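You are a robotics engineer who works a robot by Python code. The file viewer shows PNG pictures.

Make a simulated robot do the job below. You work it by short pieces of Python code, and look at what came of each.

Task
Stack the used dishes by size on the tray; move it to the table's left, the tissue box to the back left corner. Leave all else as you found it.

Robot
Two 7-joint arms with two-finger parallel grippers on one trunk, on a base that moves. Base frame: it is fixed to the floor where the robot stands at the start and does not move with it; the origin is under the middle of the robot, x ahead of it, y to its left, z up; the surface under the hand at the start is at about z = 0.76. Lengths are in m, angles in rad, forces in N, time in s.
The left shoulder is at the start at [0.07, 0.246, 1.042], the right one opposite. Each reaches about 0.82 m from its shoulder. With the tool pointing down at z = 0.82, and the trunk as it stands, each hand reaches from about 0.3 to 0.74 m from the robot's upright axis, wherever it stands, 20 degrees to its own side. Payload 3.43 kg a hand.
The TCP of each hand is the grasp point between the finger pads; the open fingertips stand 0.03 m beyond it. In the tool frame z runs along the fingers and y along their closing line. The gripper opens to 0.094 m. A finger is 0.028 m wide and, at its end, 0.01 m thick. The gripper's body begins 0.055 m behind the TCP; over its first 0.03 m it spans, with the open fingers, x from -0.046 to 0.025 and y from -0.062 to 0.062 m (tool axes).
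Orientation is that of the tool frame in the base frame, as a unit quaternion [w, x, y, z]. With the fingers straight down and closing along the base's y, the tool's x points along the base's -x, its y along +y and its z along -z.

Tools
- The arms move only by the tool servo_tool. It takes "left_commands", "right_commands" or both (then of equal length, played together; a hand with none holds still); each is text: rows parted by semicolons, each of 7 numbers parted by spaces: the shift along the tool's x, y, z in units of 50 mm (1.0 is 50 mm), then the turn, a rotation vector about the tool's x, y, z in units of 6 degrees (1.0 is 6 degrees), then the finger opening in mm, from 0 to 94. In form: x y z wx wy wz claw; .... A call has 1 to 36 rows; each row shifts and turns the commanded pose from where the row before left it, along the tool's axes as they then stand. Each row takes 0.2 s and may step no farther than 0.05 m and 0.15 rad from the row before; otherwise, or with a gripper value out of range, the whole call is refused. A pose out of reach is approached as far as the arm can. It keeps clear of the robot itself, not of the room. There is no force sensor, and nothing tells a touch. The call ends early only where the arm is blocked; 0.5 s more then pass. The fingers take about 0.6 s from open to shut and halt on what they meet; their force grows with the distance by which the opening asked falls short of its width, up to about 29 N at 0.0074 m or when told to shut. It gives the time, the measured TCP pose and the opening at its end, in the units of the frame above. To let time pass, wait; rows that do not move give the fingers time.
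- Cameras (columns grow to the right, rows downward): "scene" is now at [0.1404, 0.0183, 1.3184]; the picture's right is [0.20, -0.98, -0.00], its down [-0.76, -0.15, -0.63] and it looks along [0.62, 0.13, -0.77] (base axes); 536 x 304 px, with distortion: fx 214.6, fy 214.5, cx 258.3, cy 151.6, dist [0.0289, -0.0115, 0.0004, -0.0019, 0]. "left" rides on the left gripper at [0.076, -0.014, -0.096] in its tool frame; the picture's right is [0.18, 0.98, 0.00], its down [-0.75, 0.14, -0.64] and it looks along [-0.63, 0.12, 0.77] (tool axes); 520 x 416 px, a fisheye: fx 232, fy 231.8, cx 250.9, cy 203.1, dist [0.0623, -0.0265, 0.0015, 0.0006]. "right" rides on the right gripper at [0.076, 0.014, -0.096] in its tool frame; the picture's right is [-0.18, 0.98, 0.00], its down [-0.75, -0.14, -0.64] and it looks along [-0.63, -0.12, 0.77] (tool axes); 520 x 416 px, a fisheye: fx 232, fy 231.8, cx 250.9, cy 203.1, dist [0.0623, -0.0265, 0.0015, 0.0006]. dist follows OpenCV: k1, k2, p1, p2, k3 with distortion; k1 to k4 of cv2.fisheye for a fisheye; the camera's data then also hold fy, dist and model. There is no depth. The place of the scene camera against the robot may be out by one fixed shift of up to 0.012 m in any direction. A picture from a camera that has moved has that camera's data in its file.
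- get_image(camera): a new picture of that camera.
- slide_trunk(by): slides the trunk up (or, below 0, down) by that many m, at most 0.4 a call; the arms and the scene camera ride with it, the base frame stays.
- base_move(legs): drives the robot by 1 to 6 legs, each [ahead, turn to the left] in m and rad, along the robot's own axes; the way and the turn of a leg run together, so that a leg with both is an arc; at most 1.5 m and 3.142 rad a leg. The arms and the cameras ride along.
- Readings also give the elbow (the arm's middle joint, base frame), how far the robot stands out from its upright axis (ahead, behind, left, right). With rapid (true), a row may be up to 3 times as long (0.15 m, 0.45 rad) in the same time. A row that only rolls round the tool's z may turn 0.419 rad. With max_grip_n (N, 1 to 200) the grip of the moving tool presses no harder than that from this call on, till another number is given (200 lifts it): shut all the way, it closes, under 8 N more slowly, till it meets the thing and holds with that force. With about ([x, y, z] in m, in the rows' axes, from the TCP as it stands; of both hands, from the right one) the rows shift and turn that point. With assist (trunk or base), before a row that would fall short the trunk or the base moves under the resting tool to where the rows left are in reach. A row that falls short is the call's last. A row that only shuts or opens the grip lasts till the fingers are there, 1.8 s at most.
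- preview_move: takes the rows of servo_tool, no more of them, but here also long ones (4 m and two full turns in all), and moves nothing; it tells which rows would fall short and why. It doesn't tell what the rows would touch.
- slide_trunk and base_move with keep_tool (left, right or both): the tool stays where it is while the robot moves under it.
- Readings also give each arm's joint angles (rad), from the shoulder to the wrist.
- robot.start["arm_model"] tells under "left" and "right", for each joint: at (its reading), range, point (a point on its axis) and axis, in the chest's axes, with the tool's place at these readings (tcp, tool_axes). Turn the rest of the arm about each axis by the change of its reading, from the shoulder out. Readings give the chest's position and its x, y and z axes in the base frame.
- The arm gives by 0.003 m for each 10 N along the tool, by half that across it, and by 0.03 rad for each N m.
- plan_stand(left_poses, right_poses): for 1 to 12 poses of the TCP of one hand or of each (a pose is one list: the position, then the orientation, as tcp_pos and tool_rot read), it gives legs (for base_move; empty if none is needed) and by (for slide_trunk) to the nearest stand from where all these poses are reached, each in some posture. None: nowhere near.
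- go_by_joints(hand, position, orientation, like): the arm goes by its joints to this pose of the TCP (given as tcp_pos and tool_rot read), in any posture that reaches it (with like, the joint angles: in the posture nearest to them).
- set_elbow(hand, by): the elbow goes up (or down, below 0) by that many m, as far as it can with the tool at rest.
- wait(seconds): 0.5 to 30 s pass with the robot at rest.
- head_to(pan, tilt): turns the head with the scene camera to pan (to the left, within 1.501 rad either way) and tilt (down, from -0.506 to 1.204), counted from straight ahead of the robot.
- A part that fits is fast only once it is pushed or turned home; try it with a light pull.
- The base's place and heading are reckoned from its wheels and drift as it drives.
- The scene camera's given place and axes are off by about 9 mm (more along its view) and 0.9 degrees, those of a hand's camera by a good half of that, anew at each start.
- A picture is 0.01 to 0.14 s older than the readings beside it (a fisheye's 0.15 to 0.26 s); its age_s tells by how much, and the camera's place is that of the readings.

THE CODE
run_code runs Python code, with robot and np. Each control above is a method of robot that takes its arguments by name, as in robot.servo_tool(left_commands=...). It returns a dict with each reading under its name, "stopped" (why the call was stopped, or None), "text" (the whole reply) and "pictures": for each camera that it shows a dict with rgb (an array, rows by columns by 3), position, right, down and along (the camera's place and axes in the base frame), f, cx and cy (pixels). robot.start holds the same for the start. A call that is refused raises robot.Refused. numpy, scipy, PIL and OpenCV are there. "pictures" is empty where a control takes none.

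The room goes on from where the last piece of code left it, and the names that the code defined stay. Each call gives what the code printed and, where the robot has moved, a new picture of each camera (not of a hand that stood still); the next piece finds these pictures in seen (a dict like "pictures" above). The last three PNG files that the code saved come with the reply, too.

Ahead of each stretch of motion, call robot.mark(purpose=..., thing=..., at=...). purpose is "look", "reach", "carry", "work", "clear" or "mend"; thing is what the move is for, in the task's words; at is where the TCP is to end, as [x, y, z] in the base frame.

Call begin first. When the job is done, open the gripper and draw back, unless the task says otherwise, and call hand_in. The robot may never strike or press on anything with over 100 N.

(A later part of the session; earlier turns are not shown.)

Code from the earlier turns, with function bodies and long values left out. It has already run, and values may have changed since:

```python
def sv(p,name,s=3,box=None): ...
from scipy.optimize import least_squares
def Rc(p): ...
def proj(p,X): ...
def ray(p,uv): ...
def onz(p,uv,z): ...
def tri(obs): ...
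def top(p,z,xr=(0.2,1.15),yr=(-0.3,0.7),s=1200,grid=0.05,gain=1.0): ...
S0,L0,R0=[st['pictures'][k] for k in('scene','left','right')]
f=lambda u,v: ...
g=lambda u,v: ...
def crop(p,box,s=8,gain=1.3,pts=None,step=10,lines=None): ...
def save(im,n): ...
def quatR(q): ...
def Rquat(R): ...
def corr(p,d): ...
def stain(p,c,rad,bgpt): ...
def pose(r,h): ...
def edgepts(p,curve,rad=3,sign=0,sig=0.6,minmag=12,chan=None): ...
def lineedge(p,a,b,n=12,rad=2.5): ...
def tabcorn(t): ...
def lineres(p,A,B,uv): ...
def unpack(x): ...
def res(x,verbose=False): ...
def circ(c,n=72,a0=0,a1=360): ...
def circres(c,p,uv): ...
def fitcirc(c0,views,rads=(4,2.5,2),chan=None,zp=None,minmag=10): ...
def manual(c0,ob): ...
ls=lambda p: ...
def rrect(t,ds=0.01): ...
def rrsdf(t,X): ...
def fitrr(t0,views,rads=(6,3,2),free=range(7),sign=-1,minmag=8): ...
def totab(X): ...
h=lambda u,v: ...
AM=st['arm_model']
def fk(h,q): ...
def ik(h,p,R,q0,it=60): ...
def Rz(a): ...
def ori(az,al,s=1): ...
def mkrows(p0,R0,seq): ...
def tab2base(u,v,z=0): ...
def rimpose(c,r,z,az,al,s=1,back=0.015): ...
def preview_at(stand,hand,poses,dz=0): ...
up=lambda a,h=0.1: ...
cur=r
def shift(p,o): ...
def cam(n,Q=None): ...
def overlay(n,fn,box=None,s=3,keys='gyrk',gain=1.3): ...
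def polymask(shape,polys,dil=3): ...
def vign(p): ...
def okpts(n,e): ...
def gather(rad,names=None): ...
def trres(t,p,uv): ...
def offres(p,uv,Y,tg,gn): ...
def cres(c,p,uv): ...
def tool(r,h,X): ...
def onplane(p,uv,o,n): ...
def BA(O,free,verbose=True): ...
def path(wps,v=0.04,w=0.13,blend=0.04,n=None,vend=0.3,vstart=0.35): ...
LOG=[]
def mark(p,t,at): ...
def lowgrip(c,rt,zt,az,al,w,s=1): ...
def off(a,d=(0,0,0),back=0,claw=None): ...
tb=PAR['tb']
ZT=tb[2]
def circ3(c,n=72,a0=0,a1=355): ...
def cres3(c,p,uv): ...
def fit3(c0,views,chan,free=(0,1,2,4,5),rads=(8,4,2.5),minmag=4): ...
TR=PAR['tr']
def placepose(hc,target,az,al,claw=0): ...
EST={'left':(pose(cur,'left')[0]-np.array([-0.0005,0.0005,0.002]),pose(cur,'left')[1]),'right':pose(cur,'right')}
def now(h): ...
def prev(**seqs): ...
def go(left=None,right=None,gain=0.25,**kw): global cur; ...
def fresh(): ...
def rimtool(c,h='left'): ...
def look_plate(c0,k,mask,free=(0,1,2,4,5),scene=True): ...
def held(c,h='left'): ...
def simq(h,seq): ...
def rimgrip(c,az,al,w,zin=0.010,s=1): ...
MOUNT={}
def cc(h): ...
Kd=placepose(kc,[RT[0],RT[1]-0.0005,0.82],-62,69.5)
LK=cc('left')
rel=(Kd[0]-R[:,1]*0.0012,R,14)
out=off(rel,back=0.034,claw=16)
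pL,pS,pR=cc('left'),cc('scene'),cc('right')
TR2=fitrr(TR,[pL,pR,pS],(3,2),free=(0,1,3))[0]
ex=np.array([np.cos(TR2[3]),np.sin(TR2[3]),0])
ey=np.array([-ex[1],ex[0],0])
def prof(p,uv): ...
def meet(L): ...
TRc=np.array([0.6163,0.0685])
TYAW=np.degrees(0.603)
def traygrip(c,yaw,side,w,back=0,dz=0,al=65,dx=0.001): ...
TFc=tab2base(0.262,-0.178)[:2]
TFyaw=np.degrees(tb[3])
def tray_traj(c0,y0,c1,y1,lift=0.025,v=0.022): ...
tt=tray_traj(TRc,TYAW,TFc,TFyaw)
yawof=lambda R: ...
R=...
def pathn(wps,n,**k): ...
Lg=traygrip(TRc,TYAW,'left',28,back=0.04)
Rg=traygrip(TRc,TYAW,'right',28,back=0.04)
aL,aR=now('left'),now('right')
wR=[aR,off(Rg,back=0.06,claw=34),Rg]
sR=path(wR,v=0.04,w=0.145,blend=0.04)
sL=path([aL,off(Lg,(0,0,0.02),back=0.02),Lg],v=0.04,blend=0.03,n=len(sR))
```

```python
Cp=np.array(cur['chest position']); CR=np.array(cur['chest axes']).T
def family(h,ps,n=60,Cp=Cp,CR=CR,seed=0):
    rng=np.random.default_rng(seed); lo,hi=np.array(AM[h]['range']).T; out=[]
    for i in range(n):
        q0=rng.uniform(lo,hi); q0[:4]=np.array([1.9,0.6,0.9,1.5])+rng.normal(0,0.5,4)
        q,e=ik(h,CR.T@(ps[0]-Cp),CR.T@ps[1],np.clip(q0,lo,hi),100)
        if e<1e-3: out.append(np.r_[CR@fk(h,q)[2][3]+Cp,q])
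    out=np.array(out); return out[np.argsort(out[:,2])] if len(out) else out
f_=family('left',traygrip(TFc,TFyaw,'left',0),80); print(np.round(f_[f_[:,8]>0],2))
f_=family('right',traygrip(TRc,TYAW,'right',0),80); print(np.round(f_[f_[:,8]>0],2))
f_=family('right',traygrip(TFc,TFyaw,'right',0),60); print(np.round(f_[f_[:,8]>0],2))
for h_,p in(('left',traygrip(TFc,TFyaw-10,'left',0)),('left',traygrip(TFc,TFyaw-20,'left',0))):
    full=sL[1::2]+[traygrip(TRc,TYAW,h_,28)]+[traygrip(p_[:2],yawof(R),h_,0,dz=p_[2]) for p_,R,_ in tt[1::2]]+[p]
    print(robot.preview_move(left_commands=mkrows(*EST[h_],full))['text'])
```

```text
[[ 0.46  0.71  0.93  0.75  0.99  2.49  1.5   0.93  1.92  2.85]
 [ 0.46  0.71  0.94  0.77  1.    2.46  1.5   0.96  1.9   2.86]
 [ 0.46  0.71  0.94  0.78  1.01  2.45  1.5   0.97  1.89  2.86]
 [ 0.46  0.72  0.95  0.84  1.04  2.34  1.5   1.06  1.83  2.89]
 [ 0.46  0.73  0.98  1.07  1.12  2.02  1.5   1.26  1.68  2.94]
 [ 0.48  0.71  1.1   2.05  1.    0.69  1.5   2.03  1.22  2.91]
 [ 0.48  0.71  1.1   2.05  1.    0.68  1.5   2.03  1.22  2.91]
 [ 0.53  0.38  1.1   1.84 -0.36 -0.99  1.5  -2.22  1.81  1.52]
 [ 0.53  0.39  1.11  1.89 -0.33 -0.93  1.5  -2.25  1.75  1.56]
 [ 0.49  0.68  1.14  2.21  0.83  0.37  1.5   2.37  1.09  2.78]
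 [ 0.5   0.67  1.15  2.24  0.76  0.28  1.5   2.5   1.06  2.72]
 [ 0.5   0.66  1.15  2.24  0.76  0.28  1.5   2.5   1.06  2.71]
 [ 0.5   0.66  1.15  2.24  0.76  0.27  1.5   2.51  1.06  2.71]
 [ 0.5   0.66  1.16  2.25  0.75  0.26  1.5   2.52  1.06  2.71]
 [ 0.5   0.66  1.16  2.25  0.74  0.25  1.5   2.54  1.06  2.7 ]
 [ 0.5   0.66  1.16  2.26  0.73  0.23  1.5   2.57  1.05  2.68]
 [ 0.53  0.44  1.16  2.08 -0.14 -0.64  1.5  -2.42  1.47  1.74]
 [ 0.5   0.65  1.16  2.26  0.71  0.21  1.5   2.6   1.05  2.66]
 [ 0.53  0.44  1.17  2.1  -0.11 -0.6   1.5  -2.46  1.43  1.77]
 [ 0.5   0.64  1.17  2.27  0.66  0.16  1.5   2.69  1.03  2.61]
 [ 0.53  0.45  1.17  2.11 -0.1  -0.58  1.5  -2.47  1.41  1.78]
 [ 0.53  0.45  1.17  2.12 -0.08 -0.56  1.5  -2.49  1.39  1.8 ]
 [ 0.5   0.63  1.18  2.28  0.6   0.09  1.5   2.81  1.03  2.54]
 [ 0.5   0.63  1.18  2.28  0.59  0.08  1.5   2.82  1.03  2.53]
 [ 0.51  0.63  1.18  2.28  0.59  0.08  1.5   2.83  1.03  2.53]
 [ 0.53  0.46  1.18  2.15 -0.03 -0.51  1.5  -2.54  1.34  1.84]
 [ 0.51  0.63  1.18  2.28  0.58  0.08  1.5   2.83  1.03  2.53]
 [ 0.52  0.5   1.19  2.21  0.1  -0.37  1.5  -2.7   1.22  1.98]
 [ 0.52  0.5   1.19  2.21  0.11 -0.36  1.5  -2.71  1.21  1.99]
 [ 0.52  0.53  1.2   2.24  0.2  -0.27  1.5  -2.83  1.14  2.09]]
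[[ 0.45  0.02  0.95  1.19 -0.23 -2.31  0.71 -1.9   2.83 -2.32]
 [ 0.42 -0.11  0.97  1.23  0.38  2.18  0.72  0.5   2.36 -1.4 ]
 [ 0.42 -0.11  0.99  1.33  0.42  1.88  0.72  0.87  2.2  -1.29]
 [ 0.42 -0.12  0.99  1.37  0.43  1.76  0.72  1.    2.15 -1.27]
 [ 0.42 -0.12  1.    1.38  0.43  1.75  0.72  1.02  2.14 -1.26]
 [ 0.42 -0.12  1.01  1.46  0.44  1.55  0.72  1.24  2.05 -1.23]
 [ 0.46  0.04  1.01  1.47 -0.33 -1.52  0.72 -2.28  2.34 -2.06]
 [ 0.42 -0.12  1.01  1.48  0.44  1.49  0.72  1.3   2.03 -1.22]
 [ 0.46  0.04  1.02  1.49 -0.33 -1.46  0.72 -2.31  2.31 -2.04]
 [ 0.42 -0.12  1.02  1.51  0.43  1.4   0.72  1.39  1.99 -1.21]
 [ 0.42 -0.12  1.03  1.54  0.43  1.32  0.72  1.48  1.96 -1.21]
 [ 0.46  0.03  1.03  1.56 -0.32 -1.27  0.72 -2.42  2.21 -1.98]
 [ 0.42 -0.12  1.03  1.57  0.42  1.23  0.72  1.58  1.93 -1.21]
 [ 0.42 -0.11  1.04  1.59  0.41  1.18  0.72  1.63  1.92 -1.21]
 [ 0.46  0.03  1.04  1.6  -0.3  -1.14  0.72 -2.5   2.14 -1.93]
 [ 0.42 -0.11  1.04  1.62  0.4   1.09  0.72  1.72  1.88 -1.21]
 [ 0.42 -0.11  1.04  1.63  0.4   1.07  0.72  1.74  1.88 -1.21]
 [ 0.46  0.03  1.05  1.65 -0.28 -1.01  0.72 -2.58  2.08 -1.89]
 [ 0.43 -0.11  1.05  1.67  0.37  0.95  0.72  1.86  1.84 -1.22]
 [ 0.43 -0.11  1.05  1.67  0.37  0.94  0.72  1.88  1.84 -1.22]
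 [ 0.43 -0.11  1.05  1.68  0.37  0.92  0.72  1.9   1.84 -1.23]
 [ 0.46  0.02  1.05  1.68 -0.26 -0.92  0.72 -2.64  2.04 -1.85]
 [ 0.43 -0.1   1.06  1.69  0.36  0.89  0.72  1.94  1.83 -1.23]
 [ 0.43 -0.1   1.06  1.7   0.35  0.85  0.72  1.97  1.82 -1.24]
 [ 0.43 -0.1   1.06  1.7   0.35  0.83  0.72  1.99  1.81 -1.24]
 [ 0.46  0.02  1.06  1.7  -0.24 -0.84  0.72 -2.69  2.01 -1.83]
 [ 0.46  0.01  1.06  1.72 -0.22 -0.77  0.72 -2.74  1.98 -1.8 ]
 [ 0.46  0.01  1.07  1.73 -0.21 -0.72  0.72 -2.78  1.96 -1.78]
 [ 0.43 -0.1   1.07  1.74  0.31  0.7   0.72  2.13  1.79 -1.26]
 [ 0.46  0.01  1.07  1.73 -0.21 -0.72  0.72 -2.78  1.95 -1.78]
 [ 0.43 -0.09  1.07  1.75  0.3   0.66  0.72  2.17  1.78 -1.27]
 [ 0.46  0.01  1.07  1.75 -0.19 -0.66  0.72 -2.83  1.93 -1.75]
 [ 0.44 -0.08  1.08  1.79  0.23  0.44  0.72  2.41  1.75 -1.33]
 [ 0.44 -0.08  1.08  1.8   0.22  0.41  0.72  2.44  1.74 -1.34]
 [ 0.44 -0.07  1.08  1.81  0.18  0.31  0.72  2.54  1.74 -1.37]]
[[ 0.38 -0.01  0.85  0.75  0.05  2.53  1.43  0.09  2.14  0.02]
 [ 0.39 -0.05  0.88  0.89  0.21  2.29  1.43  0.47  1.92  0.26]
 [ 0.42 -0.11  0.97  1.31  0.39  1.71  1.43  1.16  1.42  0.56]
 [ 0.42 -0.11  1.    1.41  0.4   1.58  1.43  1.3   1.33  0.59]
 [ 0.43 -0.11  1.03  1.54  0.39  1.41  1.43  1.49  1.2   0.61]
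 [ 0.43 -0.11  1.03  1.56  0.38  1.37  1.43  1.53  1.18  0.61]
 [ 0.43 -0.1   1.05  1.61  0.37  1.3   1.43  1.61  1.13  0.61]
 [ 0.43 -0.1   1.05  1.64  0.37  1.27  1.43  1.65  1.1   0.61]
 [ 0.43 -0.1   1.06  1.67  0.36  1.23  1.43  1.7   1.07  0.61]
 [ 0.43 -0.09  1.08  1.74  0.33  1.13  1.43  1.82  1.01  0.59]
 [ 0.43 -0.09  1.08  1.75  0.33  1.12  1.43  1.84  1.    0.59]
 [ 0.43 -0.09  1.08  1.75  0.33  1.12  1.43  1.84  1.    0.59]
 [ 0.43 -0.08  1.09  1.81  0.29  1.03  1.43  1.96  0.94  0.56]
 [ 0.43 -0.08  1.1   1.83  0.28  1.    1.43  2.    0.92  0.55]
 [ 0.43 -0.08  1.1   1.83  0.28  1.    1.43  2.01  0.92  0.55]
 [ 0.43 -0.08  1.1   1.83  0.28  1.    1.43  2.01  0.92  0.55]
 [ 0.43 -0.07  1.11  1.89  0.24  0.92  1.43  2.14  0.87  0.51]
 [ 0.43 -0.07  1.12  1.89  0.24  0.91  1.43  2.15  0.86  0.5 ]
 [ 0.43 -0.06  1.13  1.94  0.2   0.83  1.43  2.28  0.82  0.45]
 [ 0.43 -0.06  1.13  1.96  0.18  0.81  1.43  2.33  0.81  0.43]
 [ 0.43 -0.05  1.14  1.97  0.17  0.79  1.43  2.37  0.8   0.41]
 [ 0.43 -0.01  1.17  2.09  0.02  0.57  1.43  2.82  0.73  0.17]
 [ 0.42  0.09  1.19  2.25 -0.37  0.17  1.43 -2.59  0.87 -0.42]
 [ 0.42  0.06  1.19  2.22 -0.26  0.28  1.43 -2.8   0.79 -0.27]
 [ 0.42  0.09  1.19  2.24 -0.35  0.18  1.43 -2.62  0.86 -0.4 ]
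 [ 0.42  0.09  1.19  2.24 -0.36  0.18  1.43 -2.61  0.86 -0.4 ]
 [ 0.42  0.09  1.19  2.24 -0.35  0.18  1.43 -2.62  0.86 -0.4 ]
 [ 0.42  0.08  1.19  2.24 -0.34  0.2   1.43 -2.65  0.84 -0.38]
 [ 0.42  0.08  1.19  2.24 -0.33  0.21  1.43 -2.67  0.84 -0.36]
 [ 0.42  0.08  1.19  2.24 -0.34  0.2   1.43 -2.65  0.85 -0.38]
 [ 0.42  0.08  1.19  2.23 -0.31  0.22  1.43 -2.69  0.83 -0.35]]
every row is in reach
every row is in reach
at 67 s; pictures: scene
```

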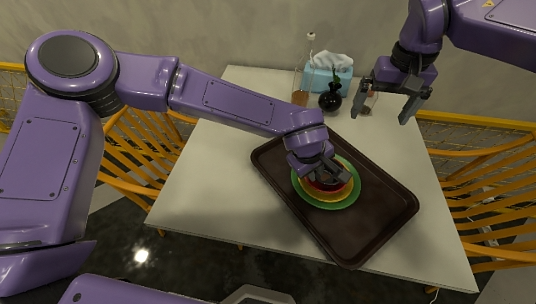

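```python
LQ=pL
for ps in(traygrip(TRc,TYAW,'left',0),traygrip((TRc+TFc)/2,(TYAW+TFyaw)/2,'left',0),traygrip(TFc,TFyaw,'left',0)):
    f_=family('left',ps,70); print(np.round(f_[(f_[:,8]<0)&(f_[:,2]>1.0)&(f_[:,4]>0.1)][::3],2))
save(np.hstack([crop(LQ,(30,195,130,315),8,1.5),crop(LK,(30,195,130,315),8,1.5)]),'a.png')
save(crop(cam('L2'),(95,0,205,40),14,1.5),'b.png')
```

```text
[[ 0.55  0.59  1.02  1.5   0.56  1.39  2.21 -1.72 -1.39  2.97]]
[[ 0.46  0.73  1.    1.28  1.16  1.65  2.11 -1.32 -1.23  1.68]
 [ 0.47  0.73  1.04  1.57  1.15  1.34  2.11 -1.3  -1.11  1.65]
 [ 0.48  0.71  1.1   2.03  1.04  0.83  2.11 -1.21 -0.86  1.56]
 [ 0.48  0.68  1.16  2.3   0.83  0.5   2.11 -1.03 -0.6   1.38]
 [ 0.48  0.6   1.23  2.46  0.48  0.24  2.11 -0.3  -0.32  0.71]]
[[ 0.46  0.73  1.    1.26  1.14  1.76  1.5  -0.8  -1.58  0.76]
 [ 0.47  0.73  1.03  1.48  1.15  1.48  1.5  -0.74 -1.49  0.7 ]
 [ 0.47  0.72  1.06  1.78  1.11  1.08  1.5  -0.62 -1.36  0.59]
 [ 0.48  0.71  1.09  2.01  1.02  0.75  1.5  -0.48 -1.24  0.47]
 [ 0.49  0.7   1.12  2.13  0.93  0.53  1.5  -0.34 -1.16  0.35]
 [ 0.5   0.66  1.16  2.25  0.75  0.26  1.5  -0.04 -1.06  0.13]
 [ 0.51  0.6   1.19  2.29  0.46 -0.04  1.5   0.46 -1.04 -0.2 ]
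 [ 0.52  0.53  1.2   2.24  0.2  -0.28  1.5   0.94 -1.15 -0.43]]
at 67 s; pictures: a.png, b.png
```

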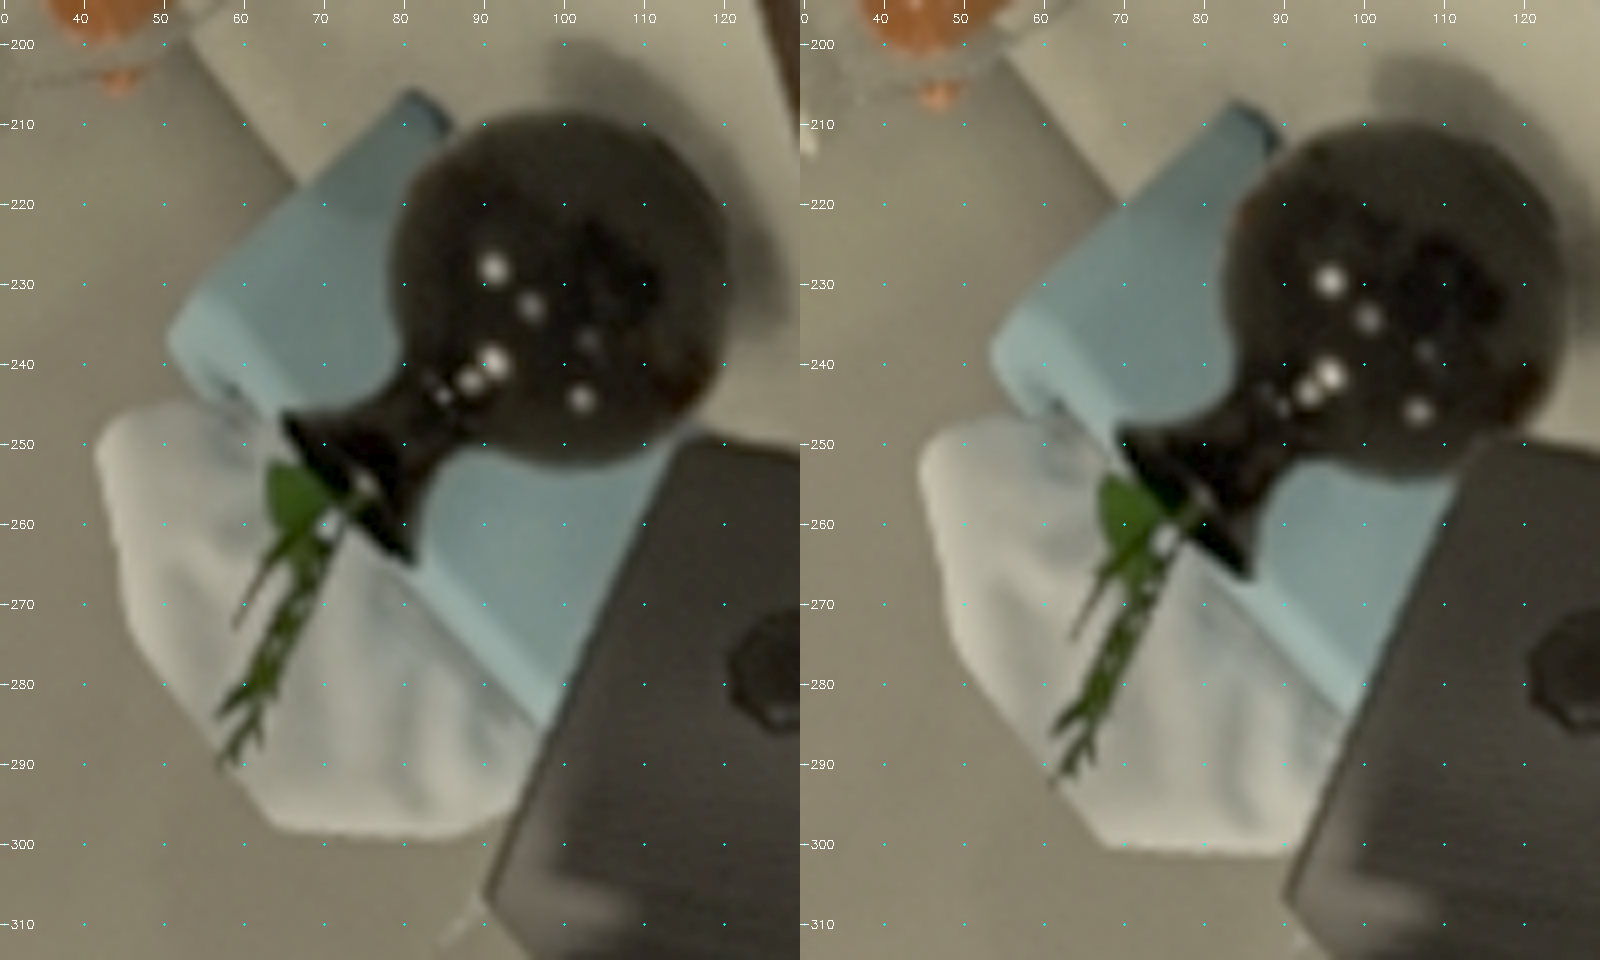

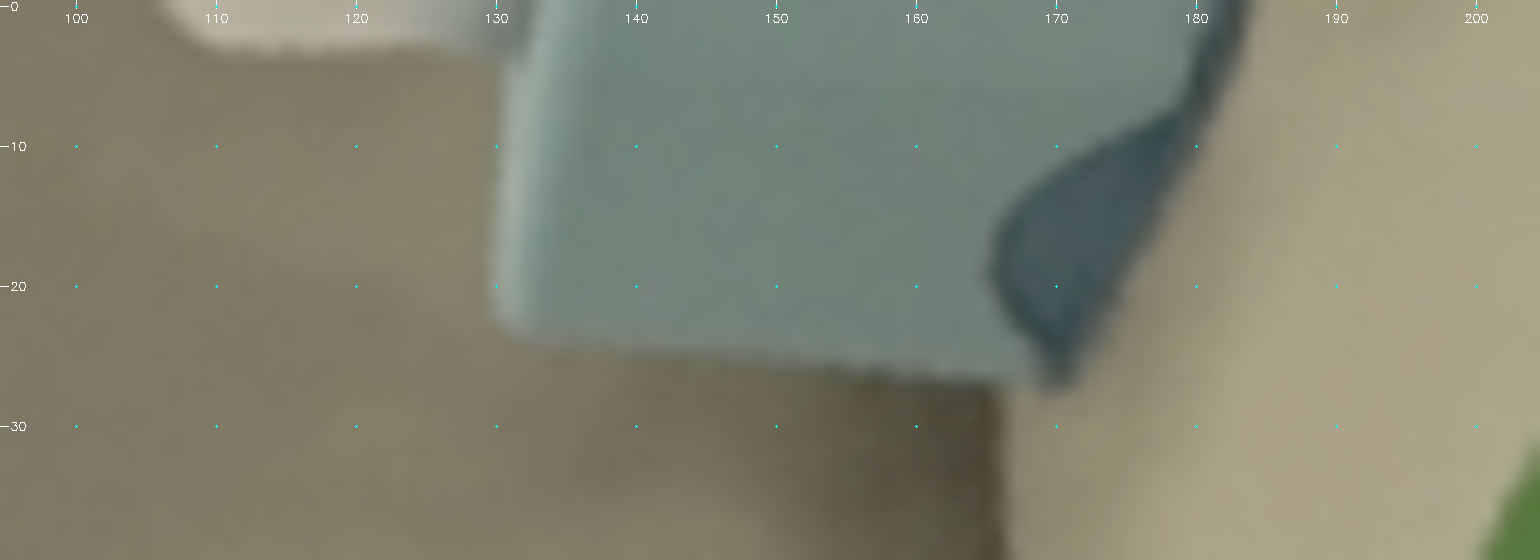

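```python
def camat(T,R,h='left'):
    p=dict(L0 if h=='left' else R0); p['position']=T+R@MOUNT[h][0]; p['right'],p['down'],p['along']=MOUNT[h][1]@R.T; return p
def logcam(t):
    r_=min(LOG,key=lambda r:abs(r['clock']-t)); return camat(*pose(r_,'left'))
BOXOBS=[(cam('S0'),[(332.2,54),(331,63),(329,71),(287,51),(292.5,45.5),(282.7,61),(282.3,68),(287,72.3),(292,73.7),(319.5,82),(324.5,78.5)]),
 (cam('S1'),[(303.3,69),(305,63),(306.5,60.3),(308.5,59.5),(301,80),(299,88),(311,92),(317,92.7),(343.5,97.3),(348,88),(351,78),(352.7,70)]),
 (cam('L2'),[(130.6,10),(129.7,20),(135,24),(150,25.3),(165,26.7),(173,23),(178,12),(183,2)]),
 (LQ,[(77,209.5),(66,219),(56,229),(50.5,237),(85,209)]),
 (logcam(29.7),[(133,84.5),(148,84.7),(157.8,68),(155,80)]),
 (logcam(34.0),[(138,87.5),(162,87.5),(133.5,80),(174.7,66),(171,82)]),
 (logcam(26.6),[(137,155.5),(160,150.5),(150,224.5),(162,224),(133,160)])]
def boxsdf(b,X):
    d=(X-[b[0],b[1],ZT])@Rz(b[2]); rv,rt=b[6],b[7]
    q=np.abs(d[...,:2])-[b[3]-rv,b[4]-rv]; s2=np.linalg.norm(np.maximum(q,0),axis=-1)+np.minimum(q.max(-1),0)-rv
    w=np.stack([s2+rt,d[...,2]-b[5]+rt],-1); s=np.linalg.norm(np.maximum(w,0),axis=-1)+np.minimum(w.max(-1),0)-rt
    w=np.stack([s,-d[...,2]],-1); return np.linalg.norm(np.maximum(w,0),axis=-1)+np.minimum(w.max(-1),0)
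def boxres(b,OBS,pri=True):
    r=[]
    for p,uv in OBS:
        d=ray(p,uv); t0=np.linalg.norm(np.r_[b[:2],ZT+0.04]-p['position']); ts=np.arange(max(0.02,t0-0.13),t0+0.13,0.0005)
        X=p['position']+d[:,None,:]*ts[None,:,None]; s=boxsdf(b,X); i=s.argmin(1); r.append(s.min(1)/np.hypot(0.001,0.5*ts[i]/p['f']))
    return np.concatenate(r+[[(b[6]-0.012)/0.005,(b[7]-0.005)/0.003]])
b0=np.r_[tab2base(0.69,-0.46)[:2],tb[3]-0.1,0.045,0.093,0.09,0.012,0.005]
s_=least_squares(boxres,b0,args=(BOXOBS,),x_scale=0.01,diff_step=1e-3,loss='soft_l1'); BOX=s_.x
print(BOX,np.sqrt(np.diag(np.linalg.pinv(s_.jac.T@s_.jac))),totab(BOX[:2]),np.degrees(BOX[2]-tb[3])); print(np.round(s_.fun,1))
```

```text
[ 1.0808 -0.0121 -0.3198  0.0538  0.0967  0.0886  0.0123  0.0203] [0.0015 0.0008 0.0201 0.0022 0.0007 0.0021 0.0037 0.0045] [[ 0.693  -0.4585]] -6.947463351491812
[ 0.3  0.2  0.5 -0.2 -0.2  1.   0.7  0.2 -0.   0.   0.9 -0.8 -0.2 -0.3 -0.8 -1.4 -0.2  0.6 -0.   0.1 -0.6 -0.6  0.7 -1.2 -0.1 -1.9 -1.1  0.4  0.4
 -0.2 -0.   0.5 -0.2 -0.3  2.3 -1.4  0.7  2.6 -0.6  1.2  0.2  0.   1.8 -2.  -0.6 -1.2 -0.8 -0.2  2.   2.3  0.1  5.1]
at 67 s; pictures: none, as the robot has not moved
```

```python
def boxsdf(b,X):
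    d=(X-[b[0],b[1],ZT])@Rz(b[2]); rv,rt=b[6],b[7]
    q=np.abs(d[...,:2])-[b[3]-rv,b[4]-rv]; s2=np.linalg.norm(np.maximum(q,0),axis=-1)+np.minimum(q.max(-1),0)-rv+b[8]*d[...,2]/b[5]
    w=np.stack([s2+rt,d[...,2]-b[5]+rt],-1); s=np.linalg.norm(np.maximum(w,0),axis=-1)+np.minimum(w.max(-1),0)-rt
    w=np.stack([s,-d[...,2]],-1); return np.linalg.norm(np.maximum(w,0),axis=-1)+np.minimum(w.max(-1),0)
def fitbox(b0,OBS):
    fn=lambda x:boxres(x-1,OBS)
    s_=least_squares(fn,b0+1,x_scale=0.01,diff_step=2e-4,loss='soft_l1'); b=s_.x-1
    print(b,'\n',np.sqrt(np.diag(np.linalg.pinv(s_.jac.T@s_.jac))),totab(b[:2]),np.degrees(b[2]-tb[3])); print(np.round(s_.fun,1)); return b
BOX=fitbox(np.r_[BOX[:7],0.006,0.003],BOXOBS)
def boxlines(b):
    return [rrect([b[0],b[1],ZT+z,b[2],b[3]-i,b[4]-i,b[6]],0.004) for z,i in((0,0),(b[5]-b[7]*0.3,b[8]+b[7]*0.3))]
p0,p1=cam('S0'),cam('S1')
save(np.hstack([crop(p0,(275,28,340,90),12,1.2,lines=[proj(p0,l) for l in boxlines(BOX)]),crop(p1,(293,42,358,104),12,1.2,lines=[proj(p1,l) for l in boxlines(BOX)])]),'a.png')
```

```text
[ 1.0801 -0.0117 -0.3312  0.0514  0.0993  0.0878  0.0106  0.0061  0.0062] 
 [0.0016 0.0008 0.0185 0.0021 0.0012 0.0013 0.0042 0.0028 0.0014] [[ 0.6922 -0.4583]] -7.602535354787574
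[-0.2  0.4 -0.2 -1.4 -1.1  1.2 -0.1  0.6  0.3 -0.1  0.  -0.5  0.3 -0.4 -1.  -1.5 -0.7  1.   0.4 -0.  -0.3 -0.2  0.9 -0.8 -0.4 -0.5 -0.  -0.  -0.1
 -0.7 -0.2 -0.1  0.7  0.4  0.6 -1.3  1.8  2.1 -0.7  0.6  0.  -0.3  2.1 -1.7 -1.2 -1.8 -1.3  0.2  2.   1.8 -0.3  0.4]
at 67 s; pictures: a.png
```

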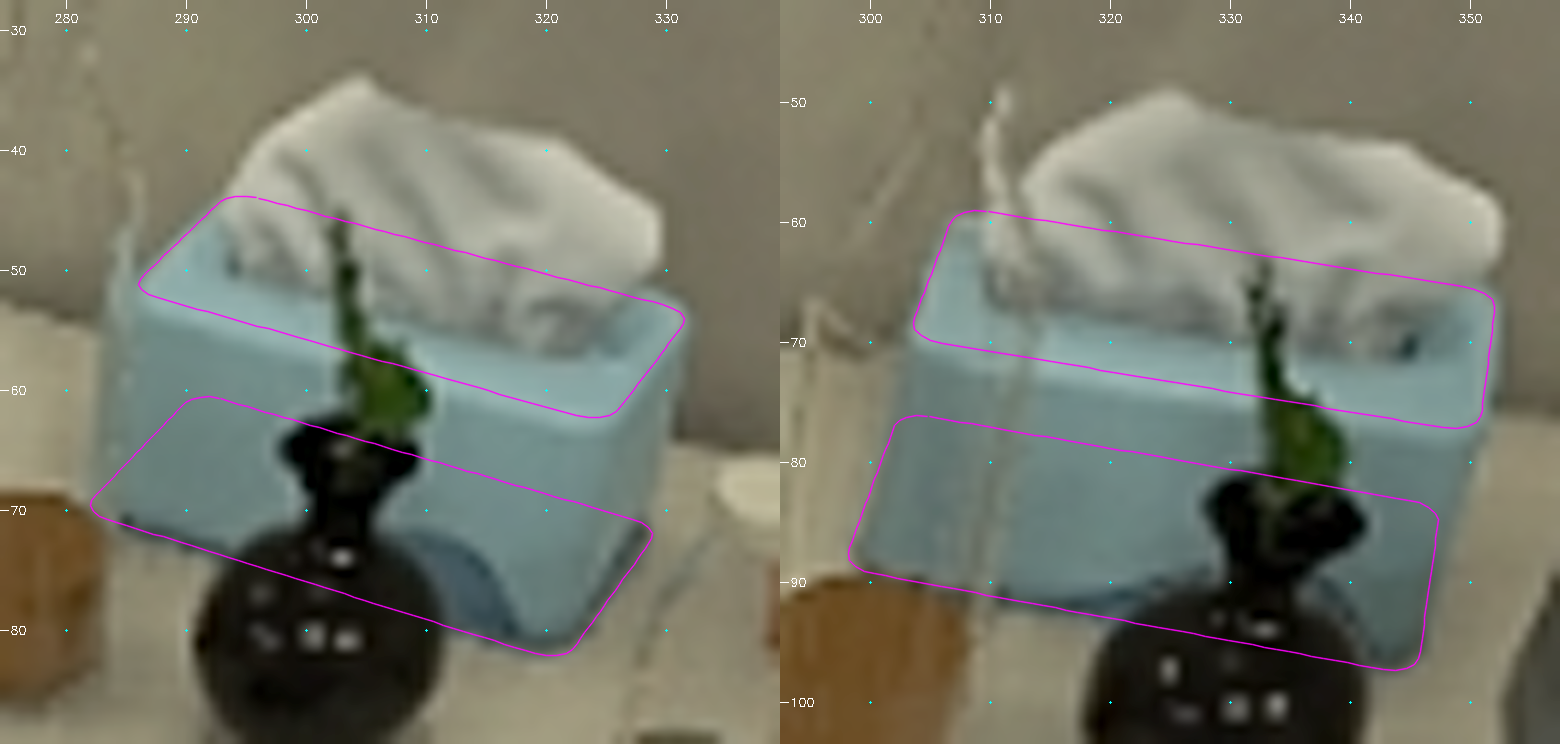

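```python
def traygrip(c,yaw,side,w,back=0,dz=0,al=65,dx=0.001):
    az=yaw-90 if side=='left' else yaw+90; R=ori(az,al,-1 if side=='left' else 1); a=np.radians(az); e=np.array([np.cos(np.radians(yaw)),np.sin(np.radians(yaw)),0])
    p=np.array([c[0]-0.1545*np.cos(a),c[1]-0.1545*np.sin(a),ZT+0.033+dz])+dx*e
    return p-back*R[:,2],R,w
def rolled(R,deg): return R@Rz(np.radians(deg))
Lg=traygrip(TRc,TYAW,'left',28,back=0.035); Rg=traygrip(TRc,TYAW,'right',28,back=0.035)
aL,aR=now('left'),now('right')
for sg in(1,-1):
    q,e=ik('left',CR.T@(aL[0]-Cp),CR.T@rolled(aL[1],sg*20),cur['left_joint angles']); print(sg,q)
```

```text
1 [ 2.0279  0.2496  1.1438  1.8345  1.434   1.041  -1.536 ]
-1 [ 2.0007  0.2611  1.1691  1.8342  1.3998  1.0713 -0.8439]
at 67 s; pictures: none, as the robot has not moved
```

```python
def twist_path(wps,total,n,blend=0.04):
    """follow the waypoints' tool axis without roll, adding an even roll of total degrees; wps' last R is the true end"""
    base=[(p,rolled(R,-total) if i else R,c) for i,(p,R,c) in enumerate(wps)]
    s=path(base,n=n,blend=blend,v=0.04,w=1.0); k=np.arange(n); sp=np.minimum(1,np.minimum(0.5+0.5*k,0.4+0.3*(n-1-k))); f=np.cumsum(sp)/sp.sum()
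    return [(p,rolled(R,total*a),c) for (p,R,c),a in zip(s,f)]
N=24
sL=twist_path([aL,off(Lg,(0.01,-0.012,0.03),back=0.01),Lg],-186,N)
sR=path([aR,off(Rg,(-0.008,0.005,0.045),claw=34),Rg],v=0.04,w=0.145,blend=0.04,n=N)
def maxstep(h,s):
    r=np.array([[float(x) for x in a.split()] for a in mkrows(*EST[h],s).split(';')]); return np.linalg.norm(r[:,:3],axis=1).max()*0.05,np.radians(6)*np.linalg.norm(r[:,3:6],axis=1).max()
print(maxstep('left',sL),maxstep('right',sR))
HP=np.array([[x,y,z] for x in(-0.046,0.025) for y in(-0.05,0.05) for z in(-0.055,-0.105)]+[[0.11,0,-0.1],[0.11,0,-0.14],[0.076,0,-0.085],[0,0,0.03],[0,0,-0.19]])
print('hand gap',np.round([np.min(np.linalg.norm((a[0]+HP@a[1].T)[:,None]-(b[0]+HP@b[1].T)[None],axis=-1)) for a,b in zip(sL,sR)],2))
print('left lowest',np.round([(a[0]+HP@a[1].T)[:,2].min() for a in sL],3))
for h_,s_ in(('left',sL),('right',sR)):
    full=s_[1::2]+[traygrip(TRc,TYAW,h_,28)]+[traygrip(p[:2],yawof(R),h_,0,dz=p[2]) for p,R,_ in tt[1::2]]
    print(h_,robot.preview_move(**{h_+'_commands':mkrows(*EST[h_],full)})['text']); simq(h_,full)
prev(left=sL,right=sR)
```

```text
(np.float64(0.005950600810002298), np.float64(0.14388709050202034)) (np.float64(0.018311398772349424), np.float64(0.11583986042669636))
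hand gap [0.12 0.12 0.13 0.13 0.13 0.12 0.12 0.12 0.12 0.13 0.14 0.15 0.16 0.18 0.2  0.23 0.25 0.26 0.26 0.27 0.28 0.29 0.29 0.29]
left lowest [0.838 0.838 0.838 0.838 0.838 0.838 0.838 0.838 0.838 0.838 0.838 0.838 0.838 0.837 0.836 0.833 0.83  0.825 0.82  0.815 0.809 0.804 0.801 0.8  ]
left every row is in reach
[0.5783 0.1345 0.8656] [0.5421 0.5103 1.1551] [ 2.02  0.27  1.16  1.87  1.39  1.06 -0.95] 0.0000
[0.5711 0.144  0.8656] [0.542  0.5205 1.1553] [ 2.02  0.31  1.16  1.93  1.35  1.06 -0.62] 0.0000
[0.5639 0.1535 0.8657] [0.5421 0.5309 1.1541] [ 2.02  0.35  1.17  1.98  1.3   1.07 -0.3 ] 0.0000
[0.5568 0.1629 0.8657] [0.5422 0.5414 1.1516] [2.01 0.38 1.18 2.04 1.24 1.09 0.03] 0.0000
[0.5496 0.1724 0.8657] [0.5426 0.5522 1.1475] [2.   0.42 1.2  2.1  1.19 1.11 0.34] 0.0000
[0.5424 0.1819 0.8658] [0.5429 0.5631 1.1419] [1.98 0.46 1.21 2.15 1.13 1.14 0.65] 0.0000
[0.5357 0.1907 0.8647] [0.5436 0.5732 1.1343] [1.96 0.5  1.23 2.2  1.07 1.17 0.96] 0.0000
[0.5304 0.1976 0.8604] [0.5452 0.5809 1.1237] [1.92 0.53 1.25 2.24 1.01 1.21 1.26] 0.0000
[0.5266 0.2023 0.8527] [0.5475 0.5862 1.1101] [1.86 0.55 1.27 2.26 0.94 1.24 1.55] 0.0000
[0.5241 0.2052 0.8419] [0.5502 0.5894 1.0937] [1.8  0.57 1.29 2.27 0.87 1.27 1.83] 0.0000
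[0.5221 0.2074 0.8316] [0.552  0.5925 1.0765] [1.73 0.58 1.31 2.28 0.81 1.31 2.1 ] 0.0000
[0.5211 0.2085 0.8267] [0.5524 0.5943 1.067 ] [1.69 0.59 1.33 2.28 0.77 1.33 2.25] 0.0002
[0.5295 0.1963 0.795 ] [0.5572 0.5794 1.0499] [1.63 0.53 1.28 2.21 0.71 1.28 2.27] 0.0000
[0.5307 0.1983 0.8151] [0.5555 0.5847 1.0605] [1.67 0.55 1.31 2.22 0.76 1.3  2.24] 0.0000
[0.5557 0.2406 0.82  ] [0.536  0.6387 1.0632] [1.69 0.75 1.29 2.26 0.88 1.21 2.  ] 0.0001
[0.585  0.2871 0.82  ] [0.5076 0.6863 1.0625] [1.72 0.94 1.26 2.25 1.04 1.12 1.67] 0.0002
[0.6151 0.3318 0.82  ] [0.4809 0.7179 1.0604] [1.74 1.08 1.23 2.19 1.22 1.09 1.3 ] 0.0000
[0.6456 0.3745 0.82  ] [0.4623 0.7354 1.058 ] [1.75 1.17 1.22 2.09 1.38 1.13 0.91] 0.0000
[0.6765 0.4154 0.82  ] [0.4541 0.7422 1.0567] [1.76 1.21 1.21 1.94 1.51 1.2  0.55] 0.0000
[0.7075 0.4543 0.82  ] [0.4556 0.741  1.0568] [1.76 1.2  1.21 1.77 1.6  1.31 0.22] 0.0002
[0.7381 0.4911 0.8198] [0.4655 0.7326 1.0579] [ 1.75  1.15  1.2   1.57  1.66  1.43 -0.1 ] 0.0001
[0.7451 0.4992 0.8012] [0.4712 0.7278 1.0529] [ 1.71  1.13  1.19  1.51  1.68  1.41 -0.17] 0.0000
right every row is in reach
[ 0.6535 -0.0077  0.9996] [ 0.3472 -0.1316  1.2057] [ 2.31  0.52  0.92  1.43  1.66  1.8  -2.92] 0.0000
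[ 0.6589 -0.0137  0.9863] [ 0.3584 -0.1247  1.1998] [ 2.27  0.48  0.89  1.36  1.68  1.84 -2.76] 0.0000
[ 0.6643 -0.0197  0.973 ] [ 0.3695 -0.1186  1.192 ] [ 2.23  0.45  0.87  1.29  1.7   1.87 -2.6 ] 0.0000
[ 0.6696 -0.0257  0.9597] [ 0.38   -0.1135  1.1824] [ 2.18  0.42  0.85  1.21  1.72  1.91 -2.44] 0.0000
[ 0.675  -0.0317  0.9464] [ 0.3897 -0.1093  1.1713] [ 2.13  0.4   0.83  1.13  1.75  1.94 -2.28] 0.0000
[ 0.6804 -0.0377  0.9331] [ 0.3984 -0.1062  1.1589] [ 2.08  0.38  0.81  1.05  1.78  1.97 -2.12] 0.0000
[ 0.6858 -0.0437  0.9197] [ 0.4059 -0.1042  1.1458] [ 2.02  0.37  0.8   0.97  1.81  1.99 -1.96] 0.0000
[ 0.6911 -0.0497  0.9064] [ 0.4119 -0.1032  1.1322] [ 1.97  0.36  0.8   0.9   1.85  2.   -1.79] 0.0000
[ 0.6965 -0.0557  0.8931] [ 0.4164 -0.1033  1.1187] [ 1.92  0.36  0.8   0.83  1.89  2.   -1.61] 0.0000
[ 0.7019 -0.0617  0.8798] [ 0.4194 -0.1045  1.1059] [ 1.87  0.36  0.8   0.77  1.93  1.98 -1.41] 0.0001
[ 0.7084 -0.0674  0.8532] [ 0.4251 -0.1017  1.0858] [ 1.8   0.35  0.81  0.7   1.96  1.95 -1.3 ] 0.0000
[ 0.7131 -0.0704  0.8267] [ 0.4321 -0.093   1.0651] [ 1.72  0.31  0.81  0.61  1.97  1.94 -1.34] 0.0002
[ 0.7047 -0.0582  0.795 ] [ 0.428  -0.1021  1.0593] [ 1.7   0.35  0.83  0.72  1.99  1.81 -1.24] 0.0001
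[ 0.7047 -0.057   0.8151] [ 0.4254 -0.105   1.0716] [ 1.75  0.36  0.83  0.75  1.98  1.84 -1.23] 0.0000
[ 0.7037 -0.0306  0.82  ] [ 0.4191 -0.1133  1.0831] [ 1.79  0.4   0.87  0.89  2.02  1.72 -1.01] 0.0000
[0.7018 0.001  0.82  ] [ 0.4142 -0.1191  1.0907] [ 1.81  0.42  0.9   1.02  2.06  1.59 -0.76] 0.0000
[0.699  0.0344 0.82  ] [ 0.4115 -0.1214  1.0969] [ 1.84  0.43  0.92  1.14  2.09  1.45 -0.52] 0.0000
[0.6958 0.0696 0.82  ] [ 0.4112 -0.1196  1.1027] [ 1.86  0.43  0.94  1.24  2.11  1.32 -0.29] 0.0000
[0.6922 0.1068 0.82  ] [ 0.4138 -0.1129  1.1088] [ 1.87  0.4   0.95  1.33  2.12  1.19 -0.04] 0.0000
[0.6885 0.1459 0.82  ] [ 0.4189 -0.1003  1.1158] [1.9  0.35 0.95 1.4  2.13 1.06 0.2 ] 0.0000
[0.6849 0.1867 0.8198] [ 0.4261 -0.0808  1.1237] [1.92 0.28 0.94 1.44 2.13 0.94 0.46] 0.0000
[0.6841 0.1963 0.8012] [ 0.4315 -0.0735  1.1158] [1.89 0.25 0.93 1.44 2.12 0.89 0.52] 0.0000
every row is in reach
at 67 s; pictures: scene
```

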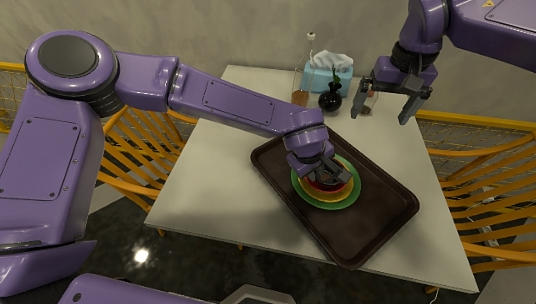

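```python
mark('reach','tray',traygrip(TRc,TYAW,'left',28)[0])
go(left=sL,right=sR)
fresh(); pL,pS,pR=cc('left'),cc('scene'),cc('right')
def traylines(p,c=TRc,yaw=TYAW,dz=0):
    return [proj(p,rrect([c[0],c[1],ZT+z+dz,np.radians(yaw),0.2078+d,0.1513+d,0.0418+d],0.004)) for z,d in((0.0177,0.0015),(0.0195,-0.008),(0.003,-0.0195))]
save(crop(pL,(60,0,460,290),4,2.0,lines=traylines(pL)),'a.png'); save(crop(pR,(60,0,460,290),4,2.0,lines=traylines(pR)),'b.png')
```

```text
left 24 rows; at [0.5208 0.2078 0.8266] err mm [-0.3 -0.7 -0.1] deg 0.2 open 0.0273 q [1.702, 0.588, 1.325, 2.286, 0.784, 1.332, 2.246] elbow [0.554, 0.5939, 1.0656]
right 24 rows; at [ 0.7122 -0.0706  0.8263] err mm [-0.9 -0.2 -0.4] deg 0.1 open 0.0279 q [1.74, 0.323, 0.803, 0.641, 1.974, 1.934, -1.325] elbow [0.4342, -0.0988, 1.0677]
stopped: None chest [0.1547, 0.2872, 1.0403] t 73.3
at 73 s; pictures: scene, right, left, a.png, b.png
```

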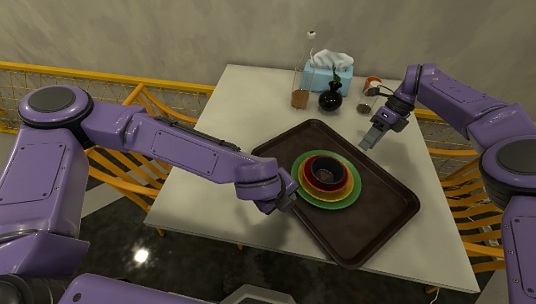

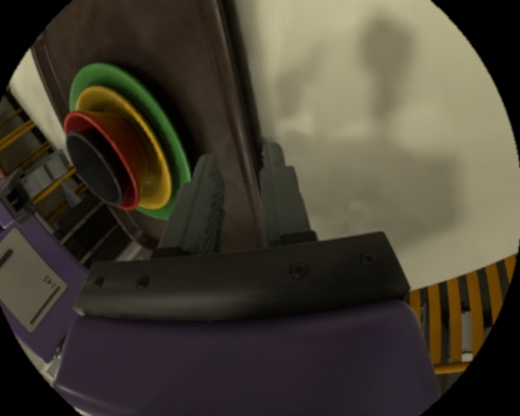

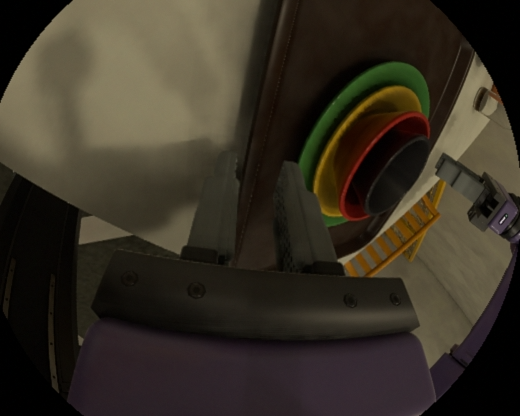

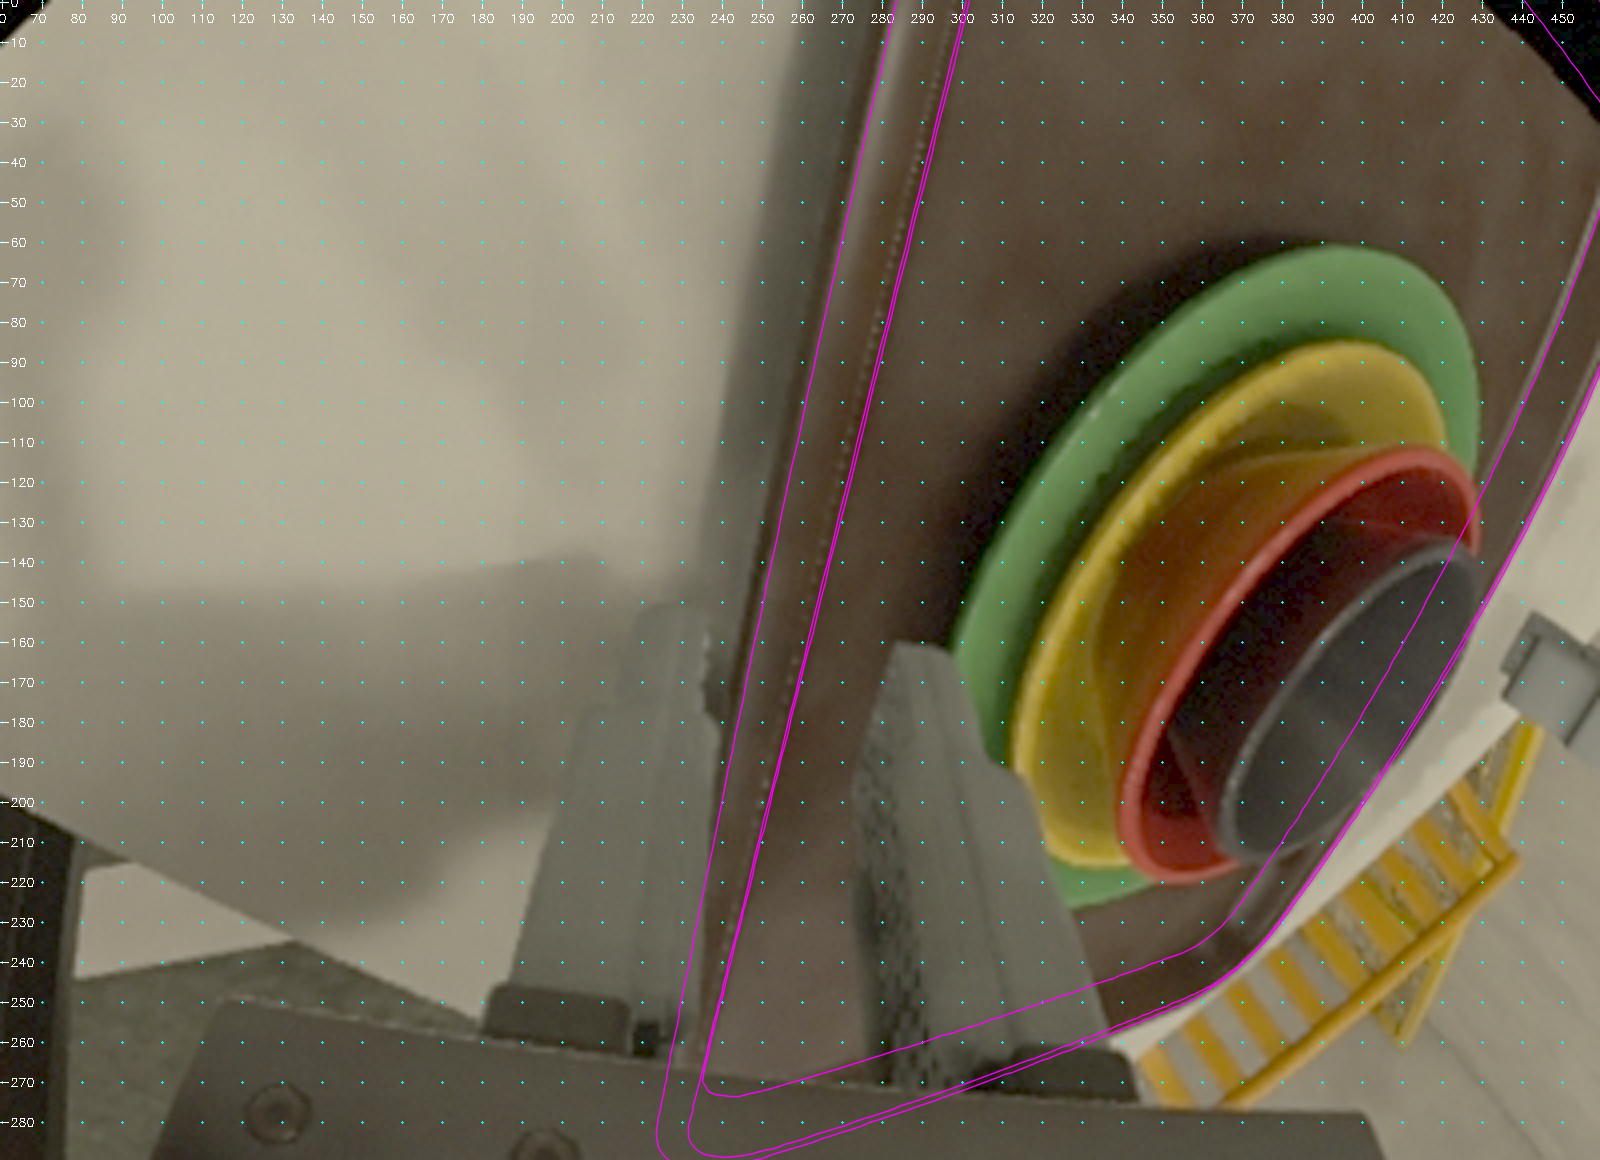

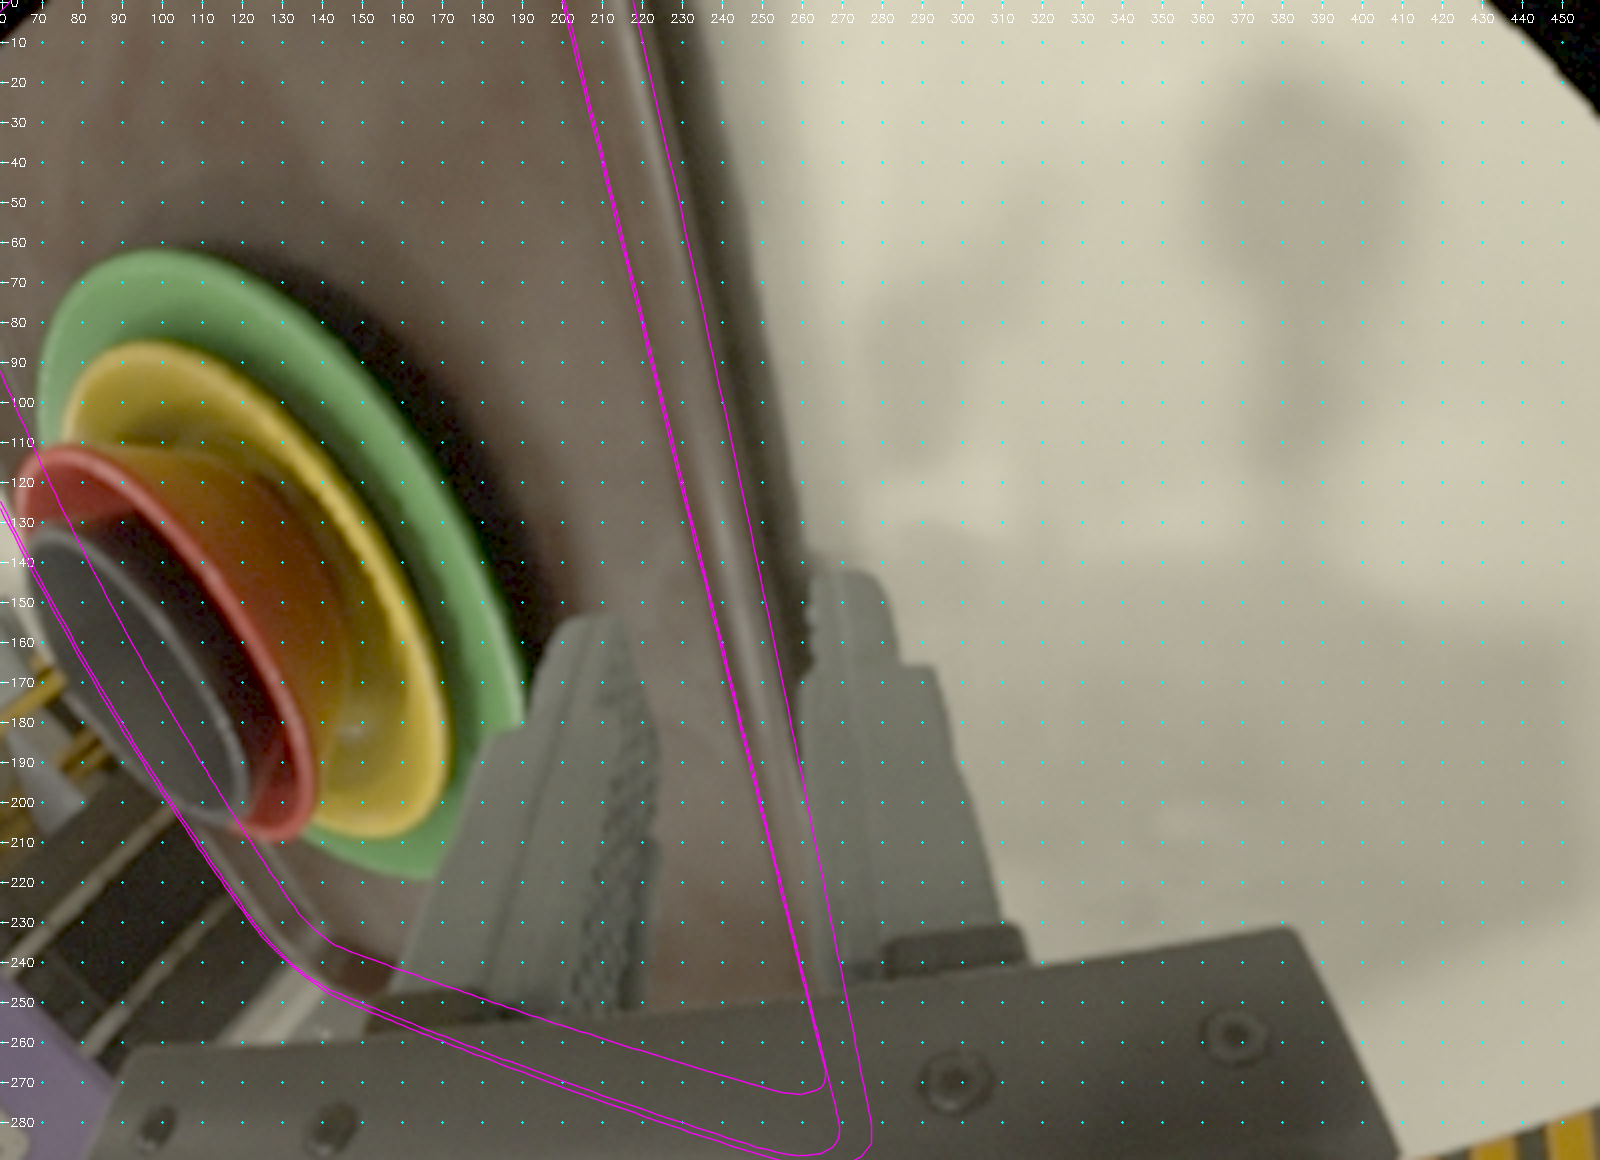

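```python
LT,RTc,ST=pL,pR,pS
def tg(h,w,back=0,c=TRc,yaw=TYAW,dz=0):
    p,R,w=traygrip(c,yaw,h,w,back,dz); return p+R[:,1]*(0.0012 if h=='right' else -0.0012),R,w
sq={h:path([now(h),tg(h,27,0.004)],n=4)+[tg(h,20,0.0015),tg(h,16,0.0005),tg(h,0,0.0005),tg(h,0,0.0005)] for h in('left','right')}
mark('reach','tray',tg('left',0)[0])
go(**sq)
fresh(); pL,pS,pR=cc('left'),cc('scene'),cc('right')
save(np.hstack([crop(pL,(180,90,340,240),5,2.0),crop(pR,(165,90,325,240),5,2.0)]),'a.png')
```

```text
left 8 rows; at [0.5299 0.1979 0.7948] err mm [ 1.1  0.5 -0.2] deg 0.2 open 0.0121 q [1.635, 0.541, 1.281, 2.217, 0.709, 1.285, 2.278] elbow [0.5591, 0.5786, 1.0519]
right 8 rows; at [ 0.7036 -0.0584  0.7967] err mm [-1.9  0.9  1.7] deg 0.6 open 0.0118 q [1.707, 0.349, 0.831, 0.717, 1.993, 1.833, -1.251] elbow [0.4287, -0.1014, 1.0562]
stopped: None chest [0.1549, 0.286, 1.0397] t 75.3
at 75 s; pictures: scene, right, left, a.png
```

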